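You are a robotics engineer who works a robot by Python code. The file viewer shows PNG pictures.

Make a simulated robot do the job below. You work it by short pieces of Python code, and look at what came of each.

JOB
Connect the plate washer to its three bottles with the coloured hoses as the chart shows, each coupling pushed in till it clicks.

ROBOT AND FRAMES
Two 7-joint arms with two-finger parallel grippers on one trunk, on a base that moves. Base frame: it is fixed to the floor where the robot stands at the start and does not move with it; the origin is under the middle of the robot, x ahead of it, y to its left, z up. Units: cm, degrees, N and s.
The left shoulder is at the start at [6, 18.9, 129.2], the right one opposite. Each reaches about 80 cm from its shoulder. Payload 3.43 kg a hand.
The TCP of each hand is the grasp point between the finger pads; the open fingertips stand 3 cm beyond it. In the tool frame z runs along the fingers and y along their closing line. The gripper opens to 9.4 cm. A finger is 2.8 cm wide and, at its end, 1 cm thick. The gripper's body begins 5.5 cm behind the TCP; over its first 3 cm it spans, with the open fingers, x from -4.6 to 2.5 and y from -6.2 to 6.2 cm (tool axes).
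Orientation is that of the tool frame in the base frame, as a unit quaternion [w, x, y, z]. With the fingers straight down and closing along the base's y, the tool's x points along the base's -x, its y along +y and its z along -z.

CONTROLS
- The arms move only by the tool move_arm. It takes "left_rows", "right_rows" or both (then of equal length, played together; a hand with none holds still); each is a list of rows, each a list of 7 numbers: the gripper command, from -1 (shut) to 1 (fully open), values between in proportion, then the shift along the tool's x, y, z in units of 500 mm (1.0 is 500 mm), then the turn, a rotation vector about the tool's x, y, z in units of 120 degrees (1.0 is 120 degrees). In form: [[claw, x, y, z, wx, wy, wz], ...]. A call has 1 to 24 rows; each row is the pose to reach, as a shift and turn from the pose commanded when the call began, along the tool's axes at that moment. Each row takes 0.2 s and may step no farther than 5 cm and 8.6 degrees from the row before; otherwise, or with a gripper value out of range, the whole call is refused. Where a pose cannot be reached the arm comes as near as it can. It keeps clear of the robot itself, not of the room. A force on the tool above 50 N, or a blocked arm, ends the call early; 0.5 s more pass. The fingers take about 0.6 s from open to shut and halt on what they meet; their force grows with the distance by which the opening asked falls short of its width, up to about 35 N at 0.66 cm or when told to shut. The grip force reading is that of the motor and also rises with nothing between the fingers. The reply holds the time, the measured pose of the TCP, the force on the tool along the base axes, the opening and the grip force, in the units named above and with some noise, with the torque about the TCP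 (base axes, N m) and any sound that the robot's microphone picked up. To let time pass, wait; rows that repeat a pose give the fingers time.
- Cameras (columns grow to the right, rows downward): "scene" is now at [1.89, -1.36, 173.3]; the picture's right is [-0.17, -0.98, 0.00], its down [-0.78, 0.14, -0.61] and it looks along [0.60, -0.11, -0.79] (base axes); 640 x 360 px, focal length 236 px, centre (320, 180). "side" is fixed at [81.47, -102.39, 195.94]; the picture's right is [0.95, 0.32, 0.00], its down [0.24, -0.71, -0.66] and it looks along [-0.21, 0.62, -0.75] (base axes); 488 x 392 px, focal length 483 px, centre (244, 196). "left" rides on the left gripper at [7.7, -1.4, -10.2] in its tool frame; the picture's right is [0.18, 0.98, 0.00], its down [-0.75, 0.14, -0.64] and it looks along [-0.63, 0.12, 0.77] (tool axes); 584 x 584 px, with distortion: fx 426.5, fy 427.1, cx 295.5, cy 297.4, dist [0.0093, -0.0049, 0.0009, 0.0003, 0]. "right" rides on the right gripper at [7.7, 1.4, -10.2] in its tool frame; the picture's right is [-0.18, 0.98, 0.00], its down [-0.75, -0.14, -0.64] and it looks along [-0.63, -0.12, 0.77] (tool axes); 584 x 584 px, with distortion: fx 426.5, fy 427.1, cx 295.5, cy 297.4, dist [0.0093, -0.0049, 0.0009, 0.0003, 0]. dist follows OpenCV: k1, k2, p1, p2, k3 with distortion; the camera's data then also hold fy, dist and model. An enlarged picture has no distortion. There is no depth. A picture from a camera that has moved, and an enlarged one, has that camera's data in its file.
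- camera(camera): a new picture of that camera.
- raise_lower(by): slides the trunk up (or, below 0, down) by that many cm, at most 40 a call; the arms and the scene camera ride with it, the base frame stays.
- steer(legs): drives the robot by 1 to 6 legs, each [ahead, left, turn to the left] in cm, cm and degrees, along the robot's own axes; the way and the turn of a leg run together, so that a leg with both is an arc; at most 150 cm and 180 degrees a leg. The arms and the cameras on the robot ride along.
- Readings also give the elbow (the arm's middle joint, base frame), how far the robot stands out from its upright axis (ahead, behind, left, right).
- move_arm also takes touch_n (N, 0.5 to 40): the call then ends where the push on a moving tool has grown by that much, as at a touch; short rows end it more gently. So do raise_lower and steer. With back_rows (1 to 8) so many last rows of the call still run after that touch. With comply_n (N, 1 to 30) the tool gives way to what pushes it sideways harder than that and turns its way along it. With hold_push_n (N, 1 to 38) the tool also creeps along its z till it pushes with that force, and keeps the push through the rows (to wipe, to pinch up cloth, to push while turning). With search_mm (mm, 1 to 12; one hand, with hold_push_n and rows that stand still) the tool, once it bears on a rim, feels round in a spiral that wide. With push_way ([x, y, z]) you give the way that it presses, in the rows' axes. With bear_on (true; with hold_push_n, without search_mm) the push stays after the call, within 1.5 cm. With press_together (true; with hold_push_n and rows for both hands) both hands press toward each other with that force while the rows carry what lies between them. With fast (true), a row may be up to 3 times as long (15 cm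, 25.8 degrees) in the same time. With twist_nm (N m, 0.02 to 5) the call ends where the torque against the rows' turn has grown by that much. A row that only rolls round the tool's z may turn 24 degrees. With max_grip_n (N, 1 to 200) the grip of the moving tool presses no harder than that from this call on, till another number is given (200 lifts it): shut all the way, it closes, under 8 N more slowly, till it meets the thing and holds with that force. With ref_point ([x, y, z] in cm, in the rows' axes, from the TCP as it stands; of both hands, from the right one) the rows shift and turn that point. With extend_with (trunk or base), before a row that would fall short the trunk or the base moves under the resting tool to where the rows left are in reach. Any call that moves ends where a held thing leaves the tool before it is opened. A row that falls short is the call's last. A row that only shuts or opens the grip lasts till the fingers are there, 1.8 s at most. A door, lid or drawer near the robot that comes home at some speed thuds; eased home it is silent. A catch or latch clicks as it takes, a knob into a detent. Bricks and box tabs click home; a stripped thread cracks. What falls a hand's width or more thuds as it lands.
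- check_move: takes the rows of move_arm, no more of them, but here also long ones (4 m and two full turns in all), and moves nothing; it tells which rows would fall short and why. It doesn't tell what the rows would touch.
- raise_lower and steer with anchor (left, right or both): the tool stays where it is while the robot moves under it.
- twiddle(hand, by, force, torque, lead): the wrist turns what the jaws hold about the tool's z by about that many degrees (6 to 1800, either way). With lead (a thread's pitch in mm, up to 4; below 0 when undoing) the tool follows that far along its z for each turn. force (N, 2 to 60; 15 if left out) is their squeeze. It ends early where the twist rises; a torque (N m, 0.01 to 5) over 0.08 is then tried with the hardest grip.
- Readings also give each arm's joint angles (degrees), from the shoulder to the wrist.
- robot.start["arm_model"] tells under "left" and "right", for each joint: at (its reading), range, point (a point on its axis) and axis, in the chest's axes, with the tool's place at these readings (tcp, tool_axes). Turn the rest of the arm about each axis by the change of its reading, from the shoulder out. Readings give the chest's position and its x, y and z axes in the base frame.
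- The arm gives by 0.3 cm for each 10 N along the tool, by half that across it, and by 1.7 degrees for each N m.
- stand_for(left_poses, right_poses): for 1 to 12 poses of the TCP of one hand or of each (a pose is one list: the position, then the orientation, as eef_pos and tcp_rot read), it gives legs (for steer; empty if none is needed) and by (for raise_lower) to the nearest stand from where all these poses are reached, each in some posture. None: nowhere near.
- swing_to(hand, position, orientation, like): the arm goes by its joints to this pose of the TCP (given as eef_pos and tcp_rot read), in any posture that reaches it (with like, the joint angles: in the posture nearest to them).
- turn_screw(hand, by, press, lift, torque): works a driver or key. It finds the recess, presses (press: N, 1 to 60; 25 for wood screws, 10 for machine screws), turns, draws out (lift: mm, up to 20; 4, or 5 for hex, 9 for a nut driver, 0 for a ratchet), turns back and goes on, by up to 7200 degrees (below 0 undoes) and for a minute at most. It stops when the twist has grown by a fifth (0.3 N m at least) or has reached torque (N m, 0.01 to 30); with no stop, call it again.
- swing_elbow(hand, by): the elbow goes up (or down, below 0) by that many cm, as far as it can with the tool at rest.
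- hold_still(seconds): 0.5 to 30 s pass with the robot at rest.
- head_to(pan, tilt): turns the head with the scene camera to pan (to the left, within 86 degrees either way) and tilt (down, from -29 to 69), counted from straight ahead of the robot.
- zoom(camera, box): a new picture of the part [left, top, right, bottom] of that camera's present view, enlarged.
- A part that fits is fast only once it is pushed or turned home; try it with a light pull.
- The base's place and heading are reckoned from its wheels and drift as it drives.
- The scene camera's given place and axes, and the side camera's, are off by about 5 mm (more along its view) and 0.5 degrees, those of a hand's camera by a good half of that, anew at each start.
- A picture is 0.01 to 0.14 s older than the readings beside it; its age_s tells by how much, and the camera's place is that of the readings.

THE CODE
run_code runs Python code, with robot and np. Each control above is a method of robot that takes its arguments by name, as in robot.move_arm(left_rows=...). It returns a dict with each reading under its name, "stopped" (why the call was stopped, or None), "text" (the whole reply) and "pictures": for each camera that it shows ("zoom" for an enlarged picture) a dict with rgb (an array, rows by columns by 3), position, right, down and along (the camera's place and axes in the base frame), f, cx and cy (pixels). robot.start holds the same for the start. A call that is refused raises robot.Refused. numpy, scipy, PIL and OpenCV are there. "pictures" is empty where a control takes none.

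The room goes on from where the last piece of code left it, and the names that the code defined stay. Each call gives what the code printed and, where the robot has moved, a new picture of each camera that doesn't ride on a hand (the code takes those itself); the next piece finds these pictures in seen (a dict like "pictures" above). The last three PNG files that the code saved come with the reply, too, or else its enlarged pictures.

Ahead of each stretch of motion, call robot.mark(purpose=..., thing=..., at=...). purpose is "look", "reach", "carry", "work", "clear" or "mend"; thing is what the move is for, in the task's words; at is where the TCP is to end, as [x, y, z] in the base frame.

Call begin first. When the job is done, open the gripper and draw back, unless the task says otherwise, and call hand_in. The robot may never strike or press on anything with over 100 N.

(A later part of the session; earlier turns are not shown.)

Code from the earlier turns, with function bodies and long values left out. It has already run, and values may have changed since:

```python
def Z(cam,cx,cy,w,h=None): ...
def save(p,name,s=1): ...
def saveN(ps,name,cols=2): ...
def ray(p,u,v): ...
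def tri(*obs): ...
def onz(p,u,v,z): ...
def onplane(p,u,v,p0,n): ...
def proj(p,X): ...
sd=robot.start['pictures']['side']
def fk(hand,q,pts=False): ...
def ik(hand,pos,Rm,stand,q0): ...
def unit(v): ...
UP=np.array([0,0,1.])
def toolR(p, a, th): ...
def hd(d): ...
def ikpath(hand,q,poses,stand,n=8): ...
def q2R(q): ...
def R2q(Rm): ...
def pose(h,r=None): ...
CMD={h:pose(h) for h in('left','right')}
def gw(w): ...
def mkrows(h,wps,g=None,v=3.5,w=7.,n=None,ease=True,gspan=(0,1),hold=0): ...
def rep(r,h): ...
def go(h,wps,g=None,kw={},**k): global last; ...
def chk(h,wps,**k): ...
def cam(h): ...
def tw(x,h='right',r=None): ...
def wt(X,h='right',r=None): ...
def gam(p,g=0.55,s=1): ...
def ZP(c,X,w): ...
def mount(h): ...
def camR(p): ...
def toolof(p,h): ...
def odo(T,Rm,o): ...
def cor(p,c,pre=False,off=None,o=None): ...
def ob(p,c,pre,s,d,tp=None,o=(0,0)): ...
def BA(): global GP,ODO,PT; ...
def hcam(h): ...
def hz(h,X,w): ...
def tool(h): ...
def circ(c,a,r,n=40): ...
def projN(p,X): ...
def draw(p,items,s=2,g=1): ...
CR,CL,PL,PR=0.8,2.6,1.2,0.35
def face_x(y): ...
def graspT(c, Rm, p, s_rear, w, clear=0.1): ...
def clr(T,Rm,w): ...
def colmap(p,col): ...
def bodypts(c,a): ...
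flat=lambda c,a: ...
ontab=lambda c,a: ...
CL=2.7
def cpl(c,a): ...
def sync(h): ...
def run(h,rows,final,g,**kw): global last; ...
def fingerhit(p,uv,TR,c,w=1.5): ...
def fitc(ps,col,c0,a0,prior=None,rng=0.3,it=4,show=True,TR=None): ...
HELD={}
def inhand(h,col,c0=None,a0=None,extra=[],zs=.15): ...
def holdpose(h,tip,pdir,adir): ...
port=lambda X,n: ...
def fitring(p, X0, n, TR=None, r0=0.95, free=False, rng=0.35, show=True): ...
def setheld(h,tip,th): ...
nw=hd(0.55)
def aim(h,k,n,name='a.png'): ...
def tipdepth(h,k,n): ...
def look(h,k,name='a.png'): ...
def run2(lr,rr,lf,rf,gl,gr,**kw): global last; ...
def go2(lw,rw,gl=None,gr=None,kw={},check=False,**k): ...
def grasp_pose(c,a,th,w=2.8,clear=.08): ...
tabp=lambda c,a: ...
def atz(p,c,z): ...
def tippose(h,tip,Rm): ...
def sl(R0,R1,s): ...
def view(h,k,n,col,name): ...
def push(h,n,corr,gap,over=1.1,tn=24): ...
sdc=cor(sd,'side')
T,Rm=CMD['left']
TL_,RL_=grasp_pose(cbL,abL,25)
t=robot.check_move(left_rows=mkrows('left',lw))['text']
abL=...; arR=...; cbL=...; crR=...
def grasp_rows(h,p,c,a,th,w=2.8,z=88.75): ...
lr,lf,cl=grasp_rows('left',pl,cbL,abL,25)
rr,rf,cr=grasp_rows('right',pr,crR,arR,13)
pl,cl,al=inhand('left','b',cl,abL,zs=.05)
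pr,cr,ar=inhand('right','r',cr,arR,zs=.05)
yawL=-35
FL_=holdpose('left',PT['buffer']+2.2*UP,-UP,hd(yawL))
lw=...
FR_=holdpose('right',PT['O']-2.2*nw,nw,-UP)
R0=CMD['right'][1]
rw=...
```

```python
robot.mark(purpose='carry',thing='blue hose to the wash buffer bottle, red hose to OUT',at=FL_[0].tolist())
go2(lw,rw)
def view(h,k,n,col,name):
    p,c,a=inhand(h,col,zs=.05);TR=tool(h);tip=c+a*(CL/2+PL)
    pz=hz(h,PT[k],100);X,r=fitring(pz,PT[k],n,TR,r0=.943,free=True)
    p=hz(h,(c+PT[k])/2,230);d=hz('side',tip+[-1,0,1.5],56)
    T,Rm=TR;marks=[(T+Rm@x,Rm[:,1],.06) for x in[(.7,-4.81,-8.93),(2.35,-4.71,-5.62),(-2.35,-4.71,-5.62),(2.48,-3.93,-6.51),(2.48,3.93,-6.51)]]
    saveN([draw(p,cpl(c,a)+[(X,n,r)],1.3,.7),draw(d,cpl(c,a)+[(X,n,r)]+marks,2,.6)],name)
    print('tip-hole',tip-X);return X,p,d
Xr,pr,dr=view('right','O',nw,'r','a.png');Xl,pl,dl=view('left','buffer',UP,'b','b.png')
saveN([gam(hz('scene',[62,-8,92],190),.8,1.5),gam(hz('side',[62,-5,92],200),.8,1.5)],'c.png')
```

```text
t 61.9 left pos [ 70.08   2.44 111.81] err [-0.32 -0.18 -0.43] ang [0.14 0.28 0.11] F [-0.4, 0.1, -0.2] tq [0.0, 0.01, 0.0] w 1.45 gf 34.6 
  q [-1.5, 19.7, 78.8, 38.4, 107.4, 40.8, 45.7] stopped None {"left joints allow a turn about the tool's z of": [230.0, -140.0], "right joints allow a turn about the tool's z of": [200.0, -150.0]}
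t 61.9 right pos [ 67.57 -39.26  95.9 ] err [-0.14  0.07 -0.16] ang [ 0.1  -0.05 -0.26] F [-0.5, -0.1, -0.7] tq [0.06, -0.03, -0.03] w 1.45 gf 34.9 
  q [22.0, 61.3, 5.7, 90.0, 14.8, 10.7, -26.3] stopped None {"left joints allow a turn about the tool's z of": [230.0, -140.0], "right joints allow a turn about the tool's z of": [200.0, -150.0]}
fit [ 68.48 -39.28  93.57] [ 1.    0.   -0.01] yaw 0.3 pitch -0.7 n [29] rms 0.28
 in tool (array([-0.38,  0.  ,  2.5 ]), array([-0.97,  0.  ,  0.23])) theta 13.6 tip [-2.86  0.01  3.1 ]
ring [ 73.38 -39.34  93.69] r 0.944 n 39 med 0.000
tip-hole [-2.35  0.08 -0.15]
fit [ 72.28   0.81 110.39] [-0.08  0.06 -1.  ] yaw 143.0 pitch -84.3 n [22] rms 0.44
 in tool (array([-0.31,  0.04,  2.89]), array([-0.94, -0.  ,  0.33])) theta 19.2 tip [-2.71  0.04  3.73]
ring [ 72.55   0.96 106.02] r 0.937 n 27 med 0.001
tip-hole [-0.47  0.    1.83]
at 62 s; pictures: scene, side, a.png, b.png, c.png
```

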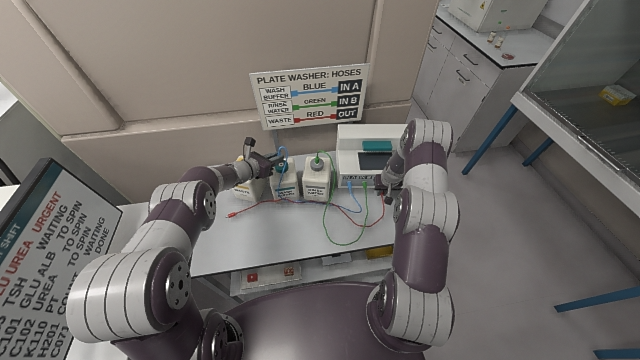

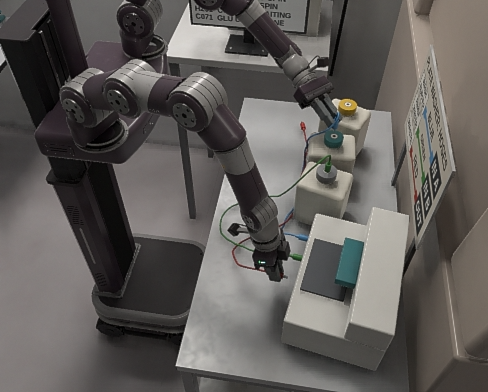

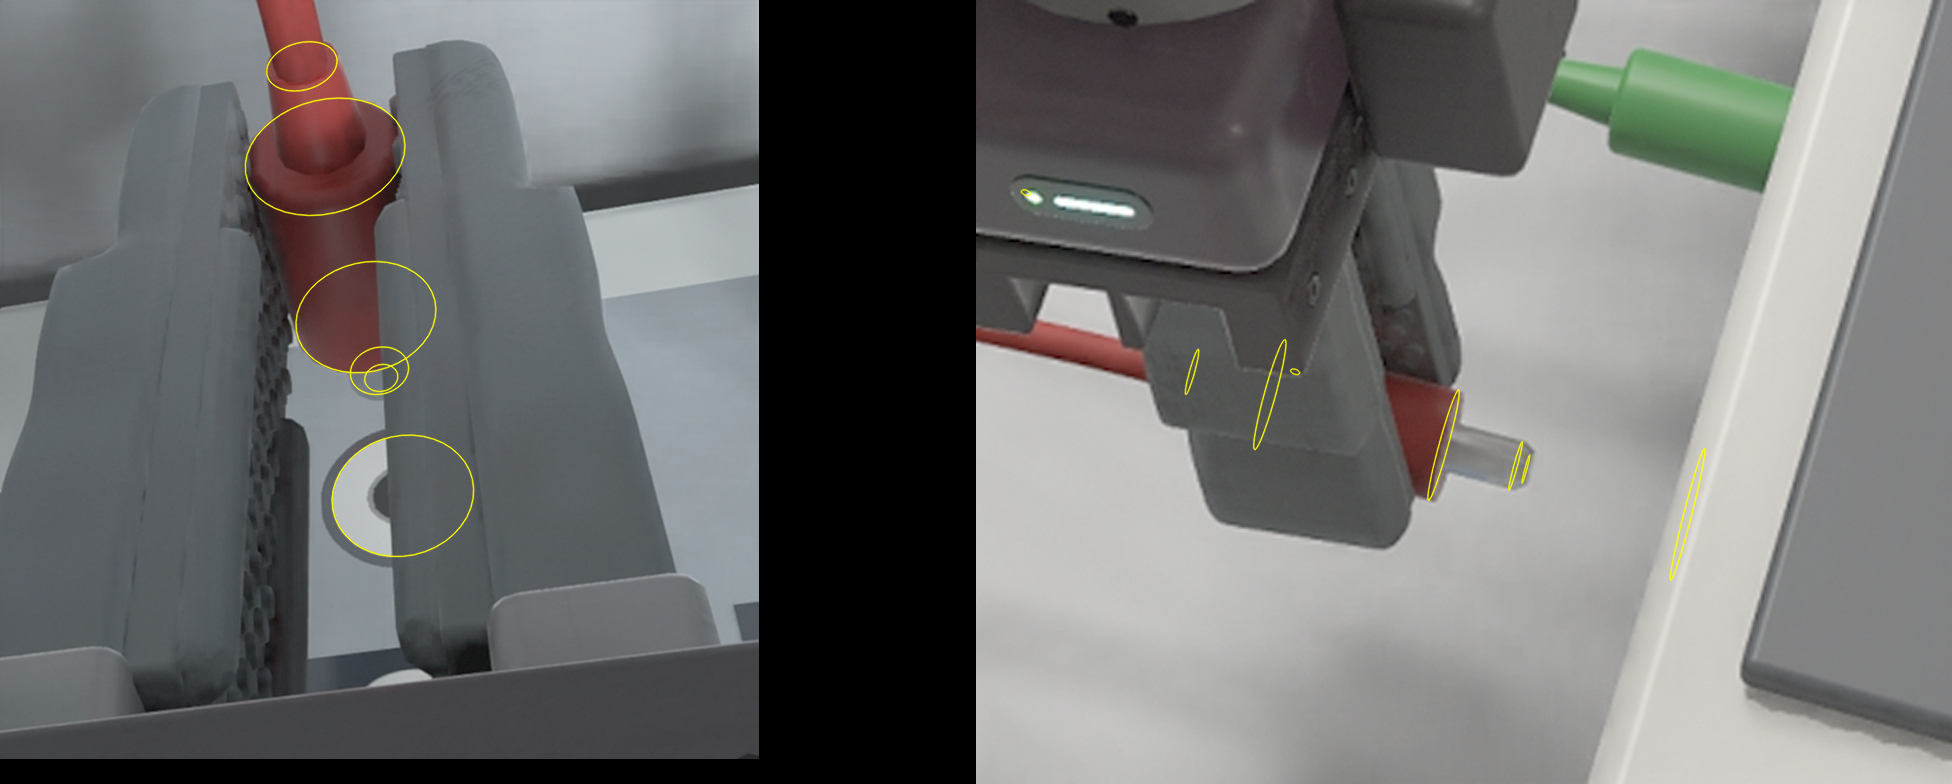

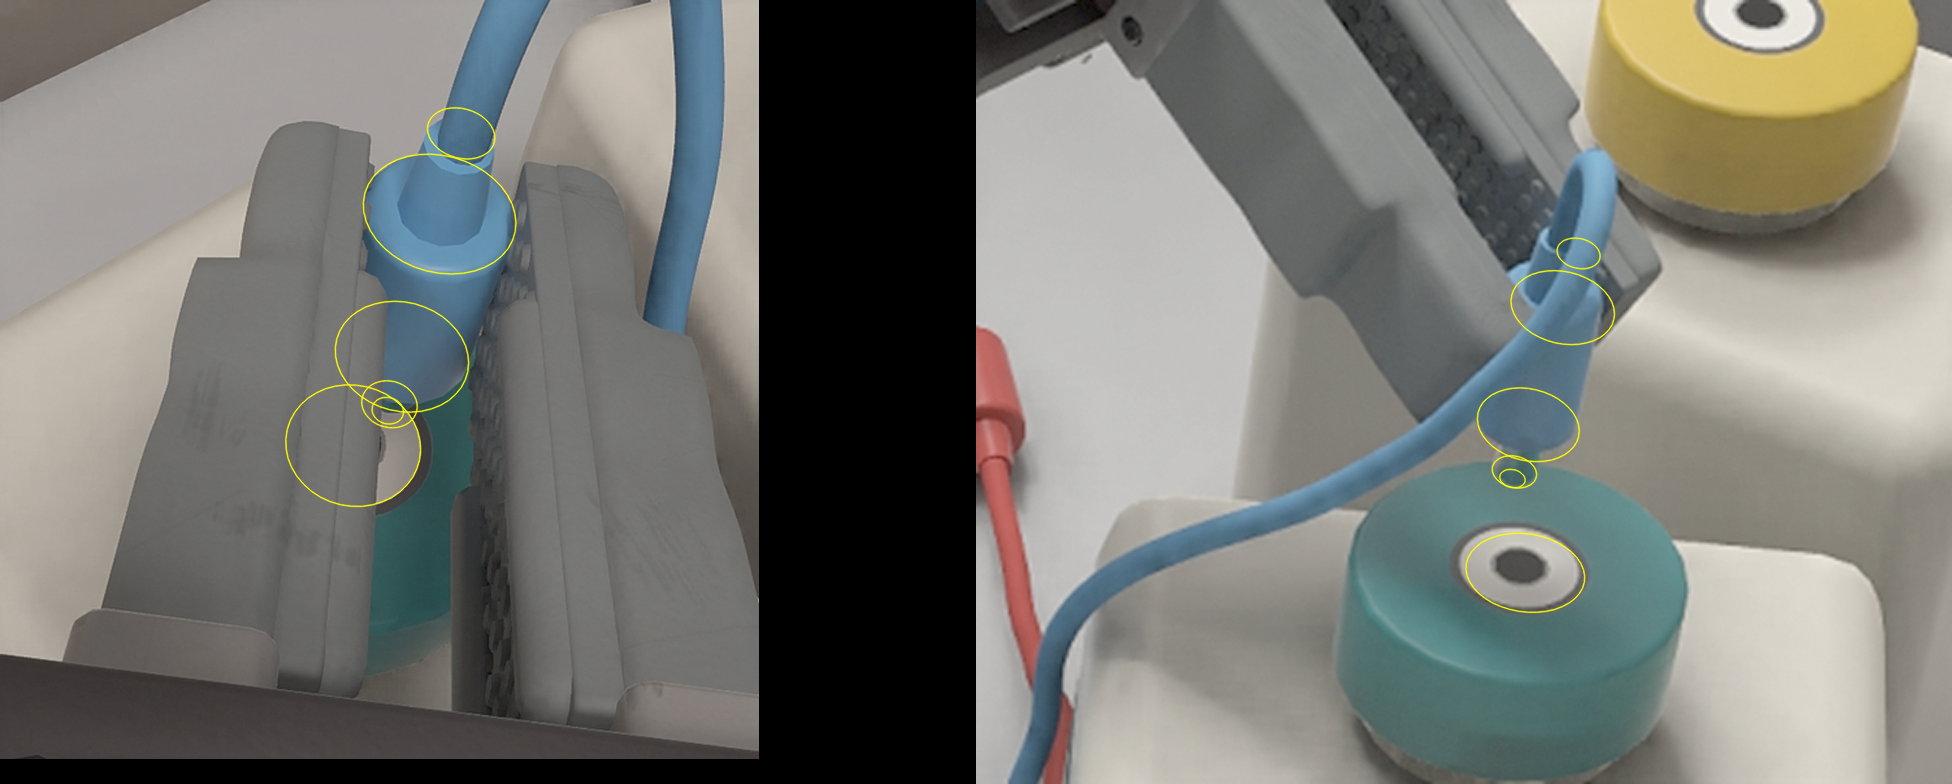

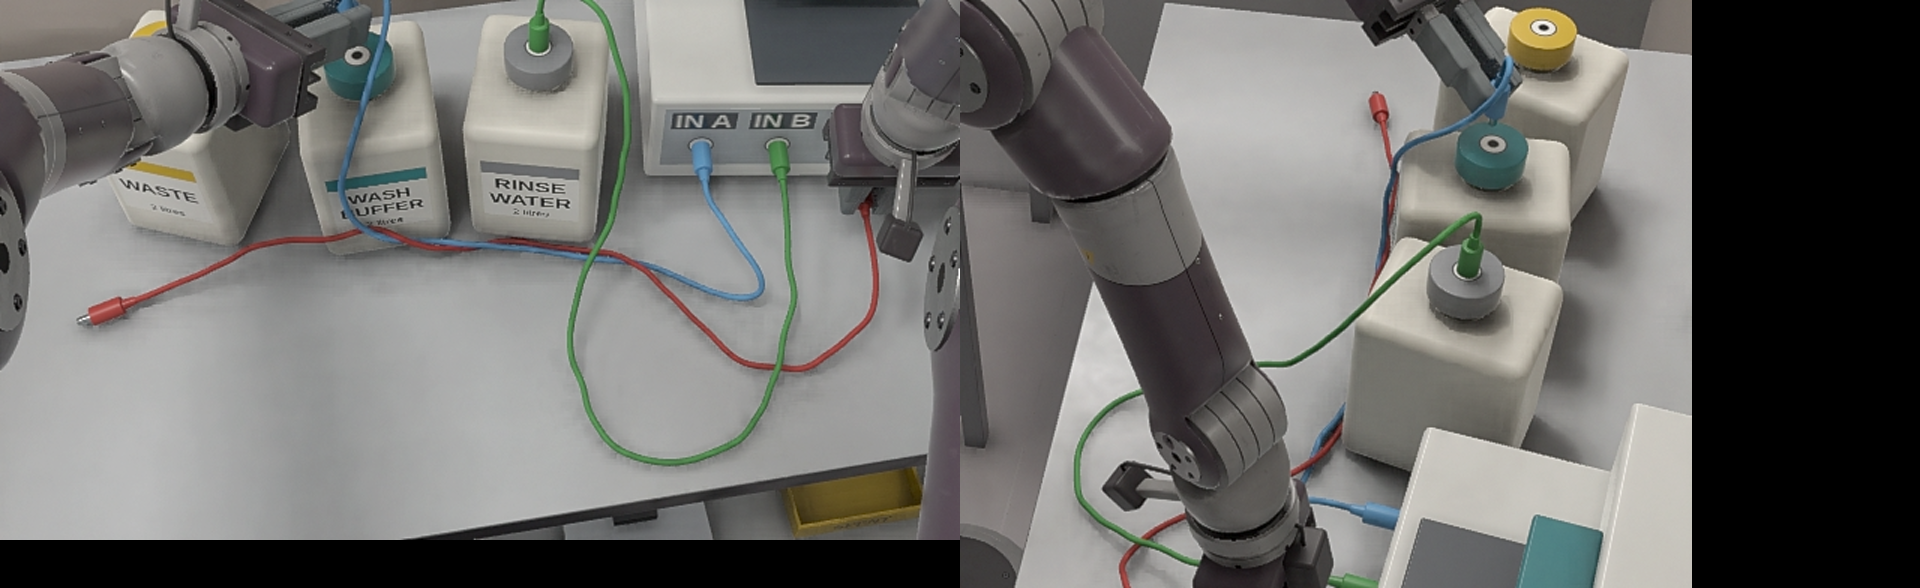

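```python
setheld('left',[-2.61,0.04,3.96],24.5)
T,Rm=tool('left');c,a=T+Rm@HELD['left'][0],Rm@HELD['left'][1]
p=hz('left',c,170);d=hz('side',c-UP,36);s_=hz('scene',c-UP,36)
saveN([draw(p,cpl(c,a),1.3,.8),draw(d,cpl(c,a)+[(Xl,UP,.943)],2,.7)],'a.png');saveN([draw(s_,cpl(c,a)+[(Xl,UP,.943)],2,.7)],'b.png',1)
```

```text
at 62 s; pictures: a.png, b.png
```

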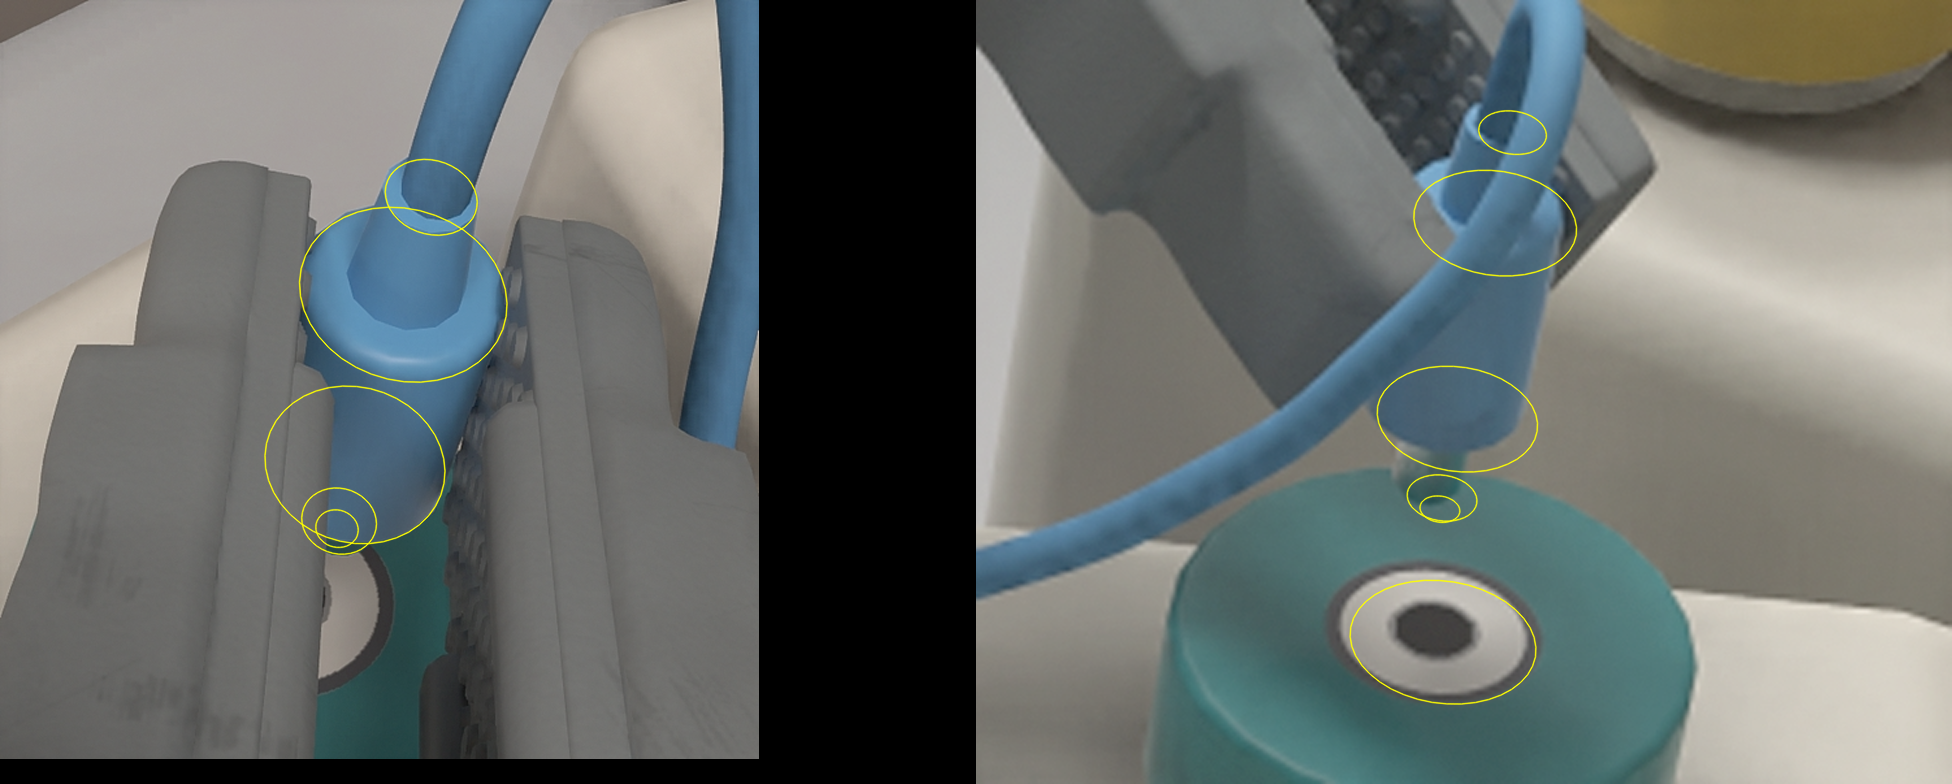

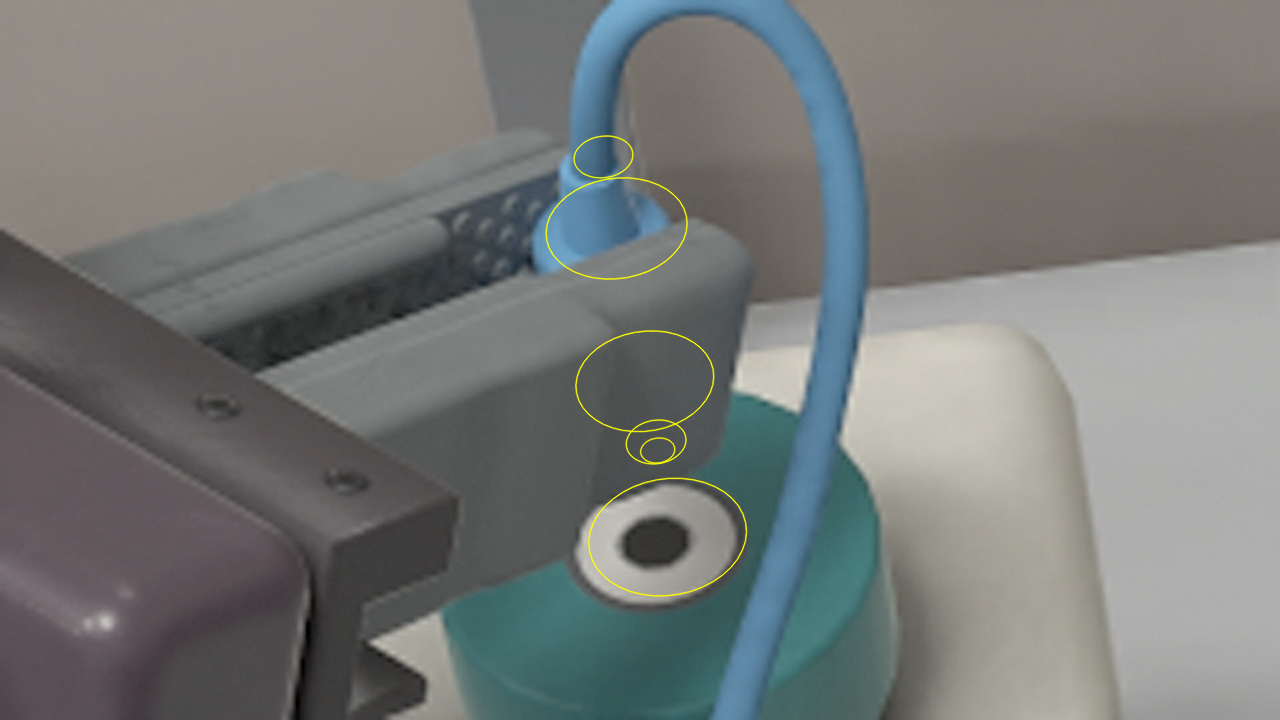

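```python
setheld('left',[-2.56,0.04,3.88],24);setheld('right',[-2.84,-0.02,3.02],12.5)
sync('left');sync('right')
FL_=holdpose('left',Xl+0.5*UP,-UP,hd(yawL));FR_=holdpose('right',Xr-0.45*nw+[0,.05,0],nw,-UP)
go2([FL_],[FR_],v=0.7)
X,p,d=aim('right','O',nw,'a.png');X,p,d=aim('left','buffer',UP,'b.png')
```

```text
t 63.0 left pos [ 70.38   2.78 110.36] err [-0.14  0.35 -0.07] ang [0.19 0.06 0.15] F [-1.3, -0.1, -0.2] tq [0.0, -0.01, -0.01] w 1.45 gf 35.5 
  q [-1.1, 23.6, 78.7, 35.9, 108.9, 42.1, 43.6] stopped None {"left joints allow a turn about the tool's z of": [230.0, -150.0], "right joints allow a turn about the tool's z of": [190.0, -150.0]}
t 63.0 right pos [ 69.65 -39.21  95.95] err [ 0.15  0.1  -0.07] ang [ 0.03 -0.13  0.26] F [-0.1, 0.2, 0.2] tq [0.02, -0.01, 0.01] w 1.45 gf 34.9 
  q [21.7, 64.2, 3.4, 85.3, 10.8, 14.9, -22.5] stopped None {"left joints allow a turn about the tool's z of": [230.0, -150.0], "right joints allow a turn about the tool's z of": [190.0, -150.0]}
ring [ 73.38 -39.28  93.7 ] r 0.943 n 30 med 0.000
tip-hole (hand cam) [-0.36 -0.09 -0.  ]  by readings [-0.3   0.08 -0.08]
ring [ 72.61   0.9  106.02] r 0.943 n 15 med 0.004
tip-hole (hand cam) [0.03 0.17 0.54]  by readings [-0.03  0.18  0.43]
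at 63 s; pictures: scene, side, a.png, b.png
```

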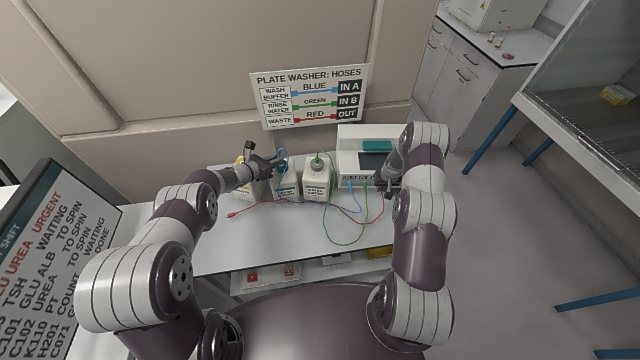

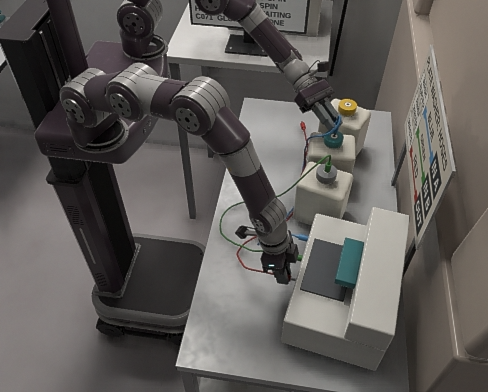

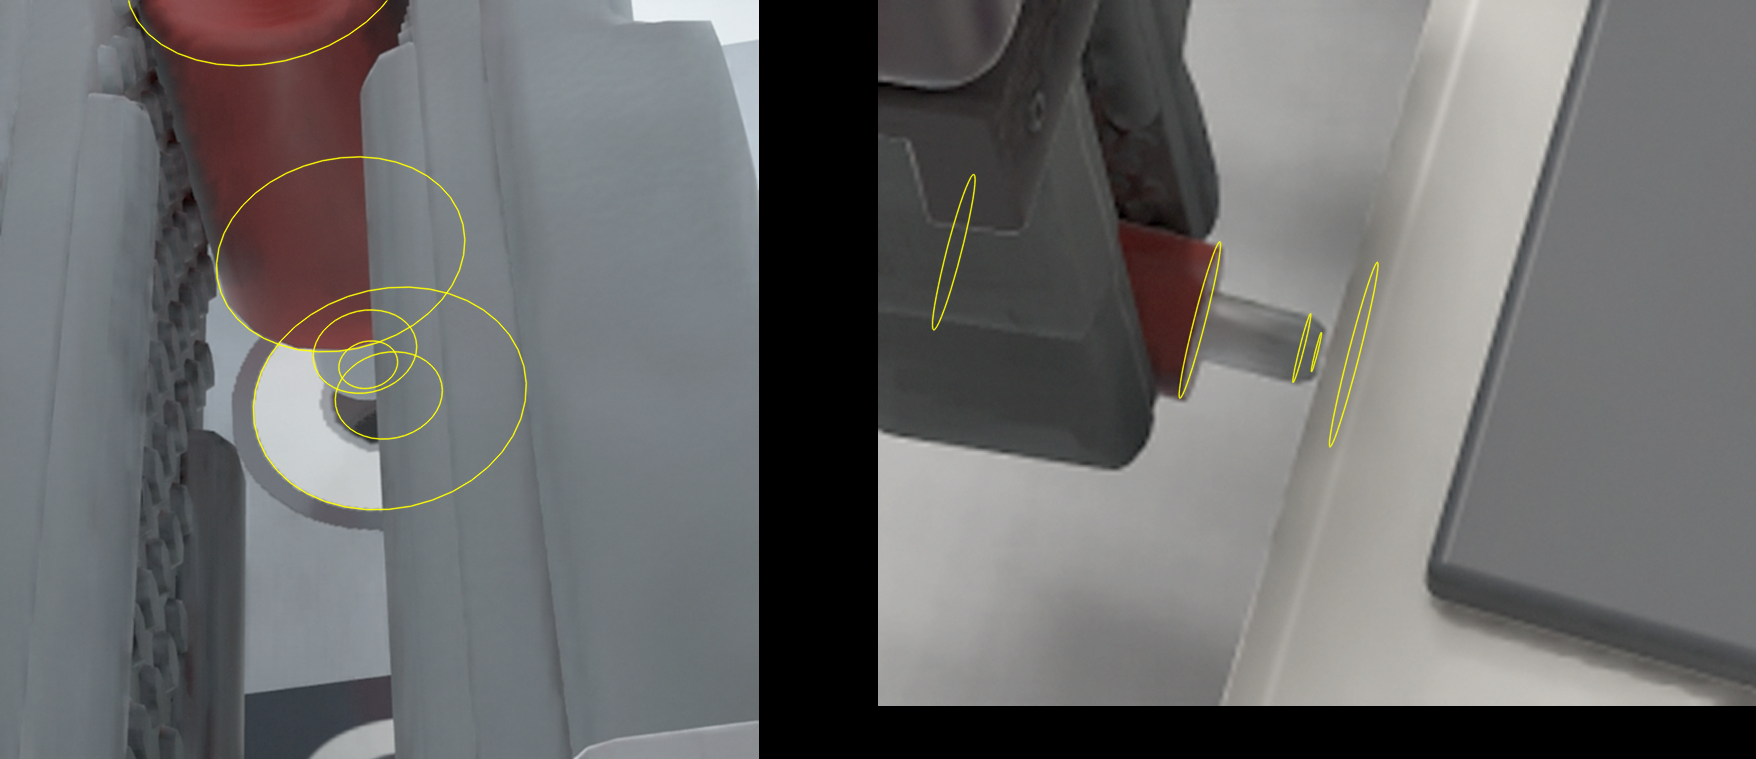

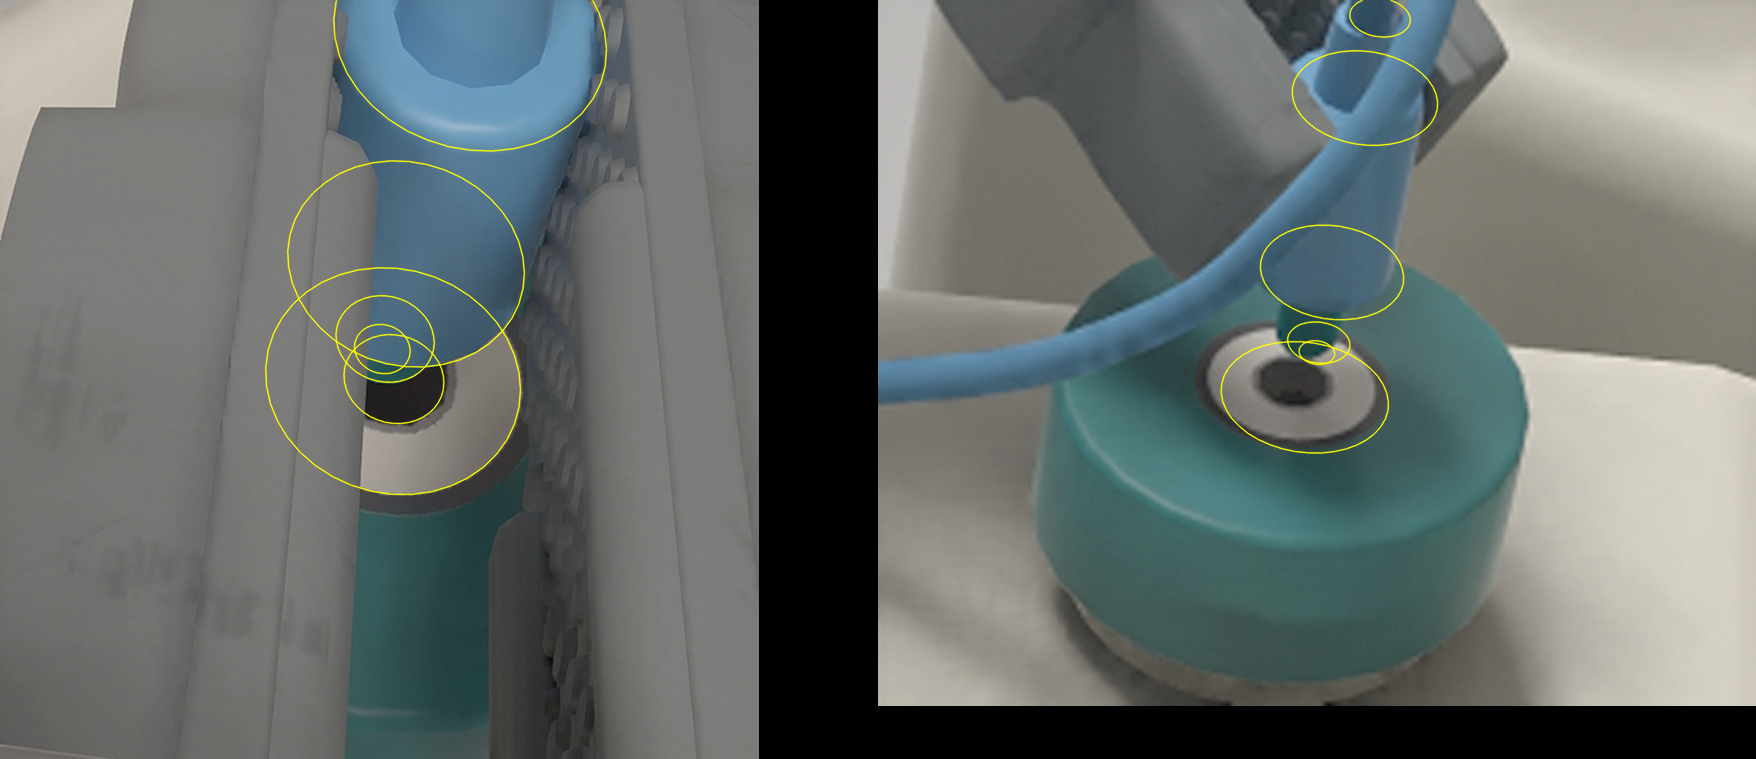

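```python
robot.mark(purpose='work',thing='blue hose coupling into the wash buffer bottle',at=holdpose('left',PT['buffer']-1.2*UP,-UP,hd(yawL))[0].tolist())
r=push('left',-UP,[-0.04,-.14,0],0.5,over=0.95);tipdepth('left','buffer',-UP)
look('left','buffer')
if r.get('heard')=='snap' and not r['stopped']:
    T,Rm=CMD['left'];r=go('left',[(T+1.3*UP,Rm)],n=3,hold=2);tipdepth('left','buffer',-UP);look('left','buffer','b.png')
```

```text
t 66.0 left pos [ 70.37   2.64 108.63] err [-0.11  0.35  0.85] ang [-0.35 -0.77 -0.33] F [-4.3, 0.0, 15.2] tq [-0.22, -0.08, -0.12] w 1.45 gf 35.6 
  q [-1.0, 28.3, 78.5, 32.8, 111.0, 43.5, 41.0] stopped None {"left joints allow a turn about the tool's z of": [90.0, -150.0], 'heard': 'snap'}
tip - hole [ 0.1  -0.06 -1.19]
t 67.3 left pos [ 70.37   2.67 108.91] err [-0.11  0.38 -0.17] ang [ 0.26  0.4  -0.03] F [-1.2, -0.9, -8.8] tq [0.02, 0.25, -0.06] w 1.45 gf 34.6 
  q [-1.2, 25.9, 78.5, 34.8, 109.7, 42.2, 42.4] stopped None {'left_mean force': [-1.3, -1.27, -9.22], 'right_mean force': [-0.25, -0.1, -0.19], "left joints allow a turn about the tool's z of": [230.0, -150.0]}
tip - hole [ 0.09 -0.02 -0.93]
at 67 s; pictures: scene, side, a.png, b.png
```

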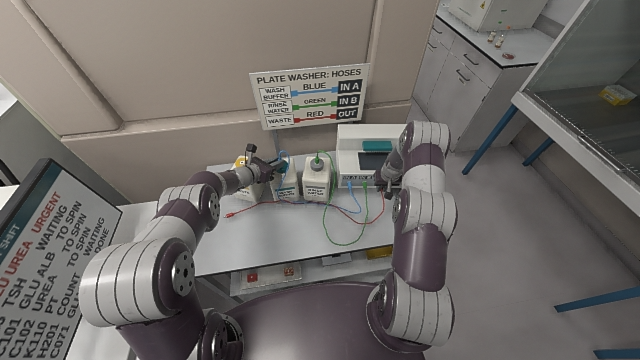

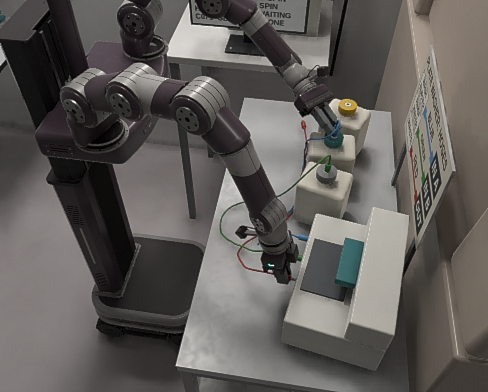

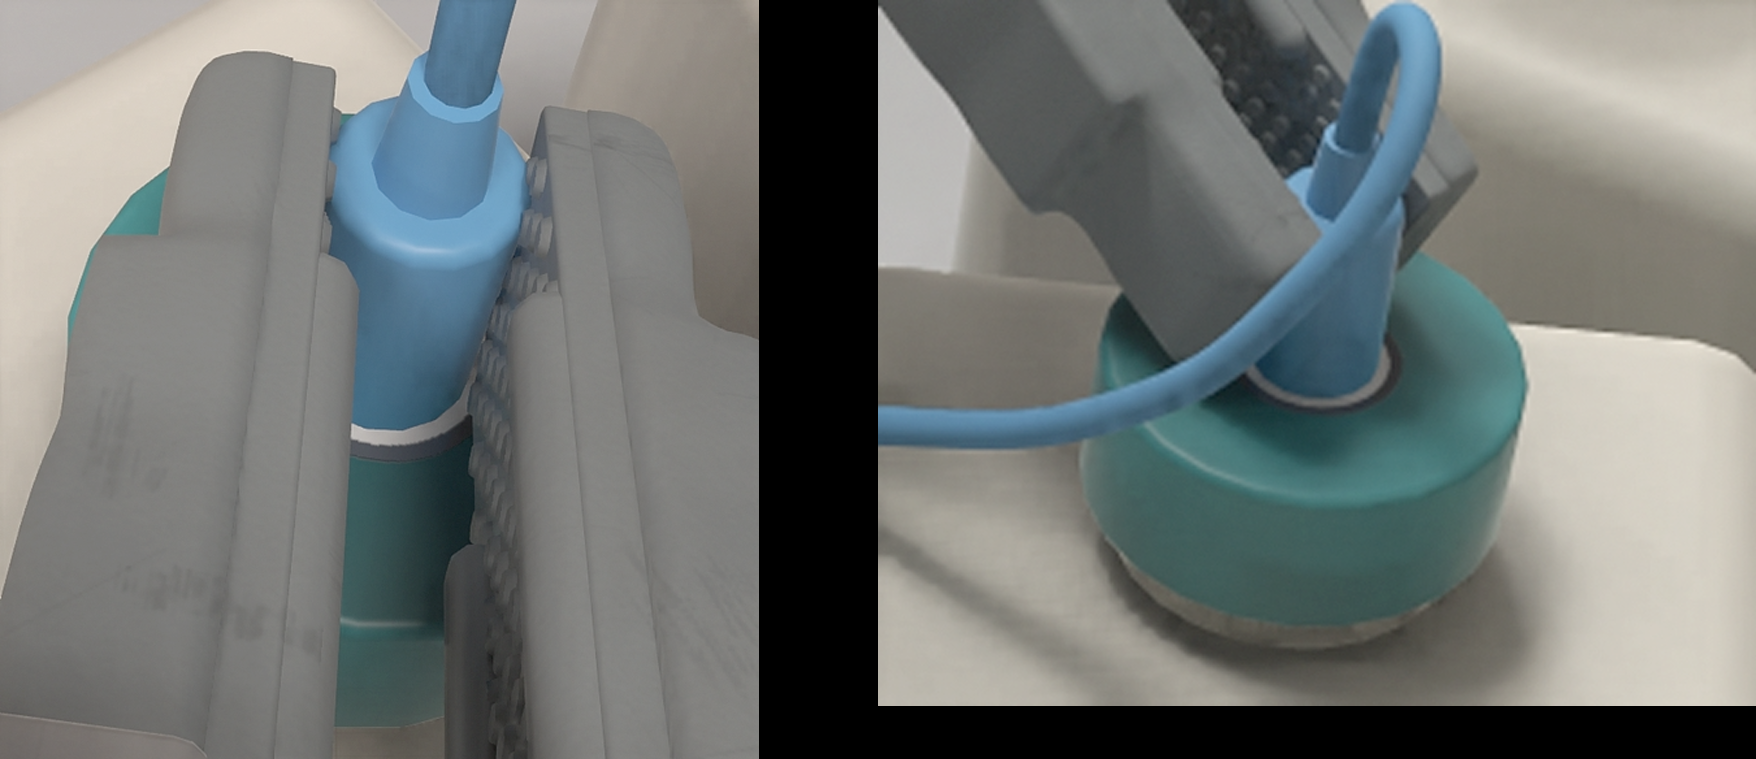

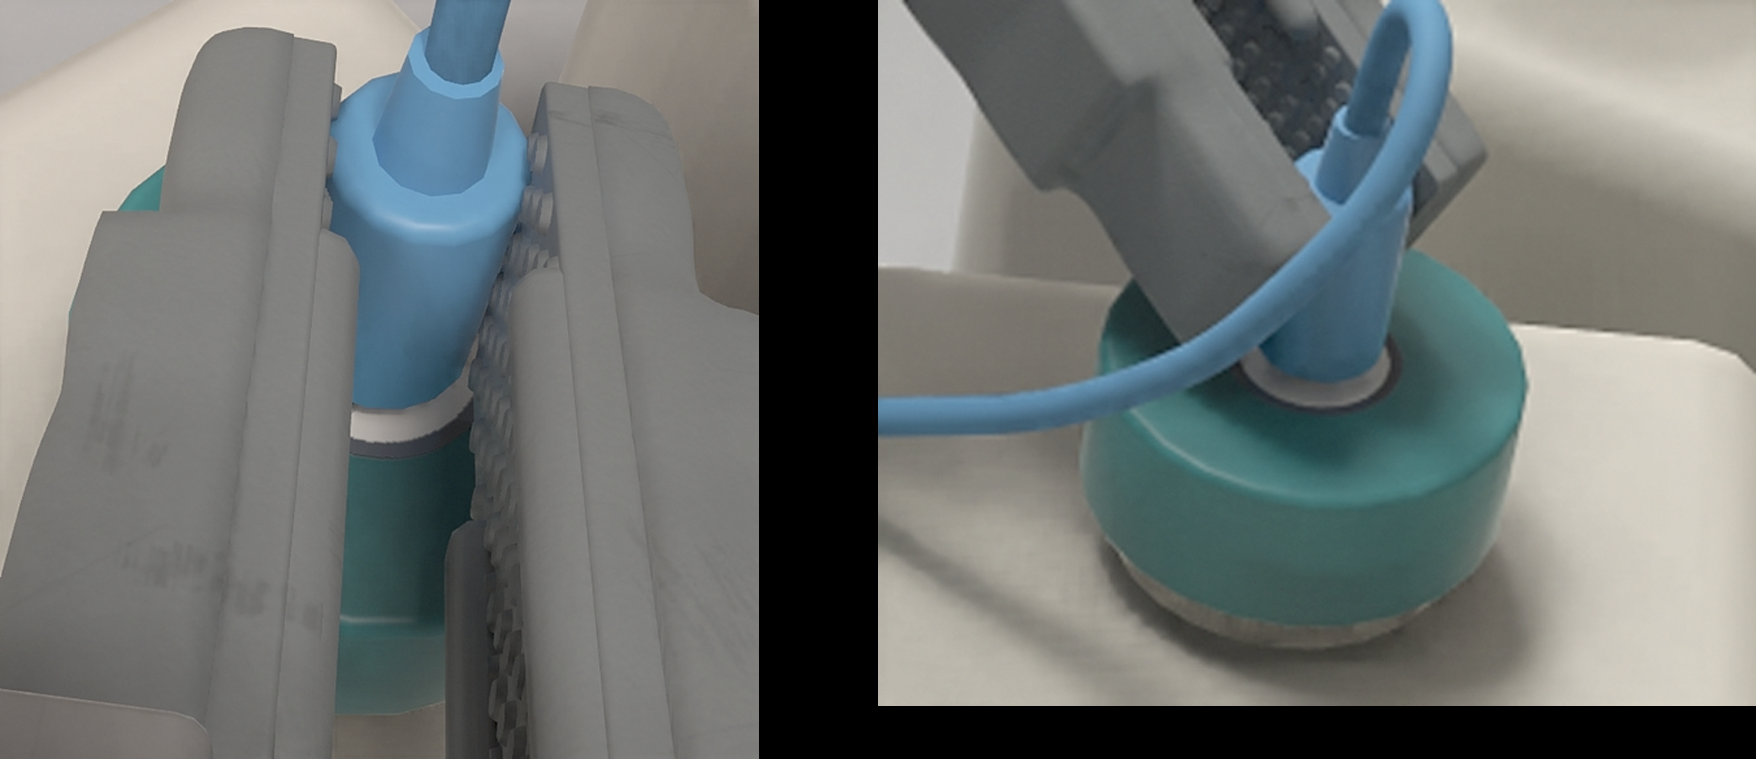

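```python
T,Rm=CMD['left'];r=go('left',[(T-.8*UP,Rm)],n=2,hold=2);tipdepth('left','buffer',-UP);look('left','buffer','a.png')
ims=[]
for k,col in[('B','g'),('A','b')]:
    p=hz('right',PT[k]-nw,130);ims.append(gam(p,.7,1.3))
saveN(ims,'b.png')
s_=hz('scene',(PT['A']+PT['B'])/2-nw,36);saveN([draw(s_,cpl(PT['A']-nw*CL/2,nw)[:2]+cpl(PT['B']-nw*CL/2,nw)[:2]+[(PT[k],nw,.943) for k in'AB'],2.5,.8)],'c.png',1)
```

```text
t 68.1 left pos [ 70.33   2.78 108.93] err [-0.15  0.49  0.65] ang [-0.16 -0.5  -0.25] F [-4.5, -1.1, 8.2] tq [-0.17, 0.01, -0.07] w 1.45 gf 35.0 
  q [-1.0, 27.3, 78.3, 33.7, 110.6, 43.2, 41.5] stopped None {'left_mean force': [-5.1, -1.54, 7.08], 'right_mean force': [0.2, -0.16, 0.06], "left joints allow a turn about the tool's z of": [220.0, -150.0]}
tip - hole [ 0.03 -0.01 -0.94]
at 68 s; pictures: scene, side, a.png, b.png, c.png
```

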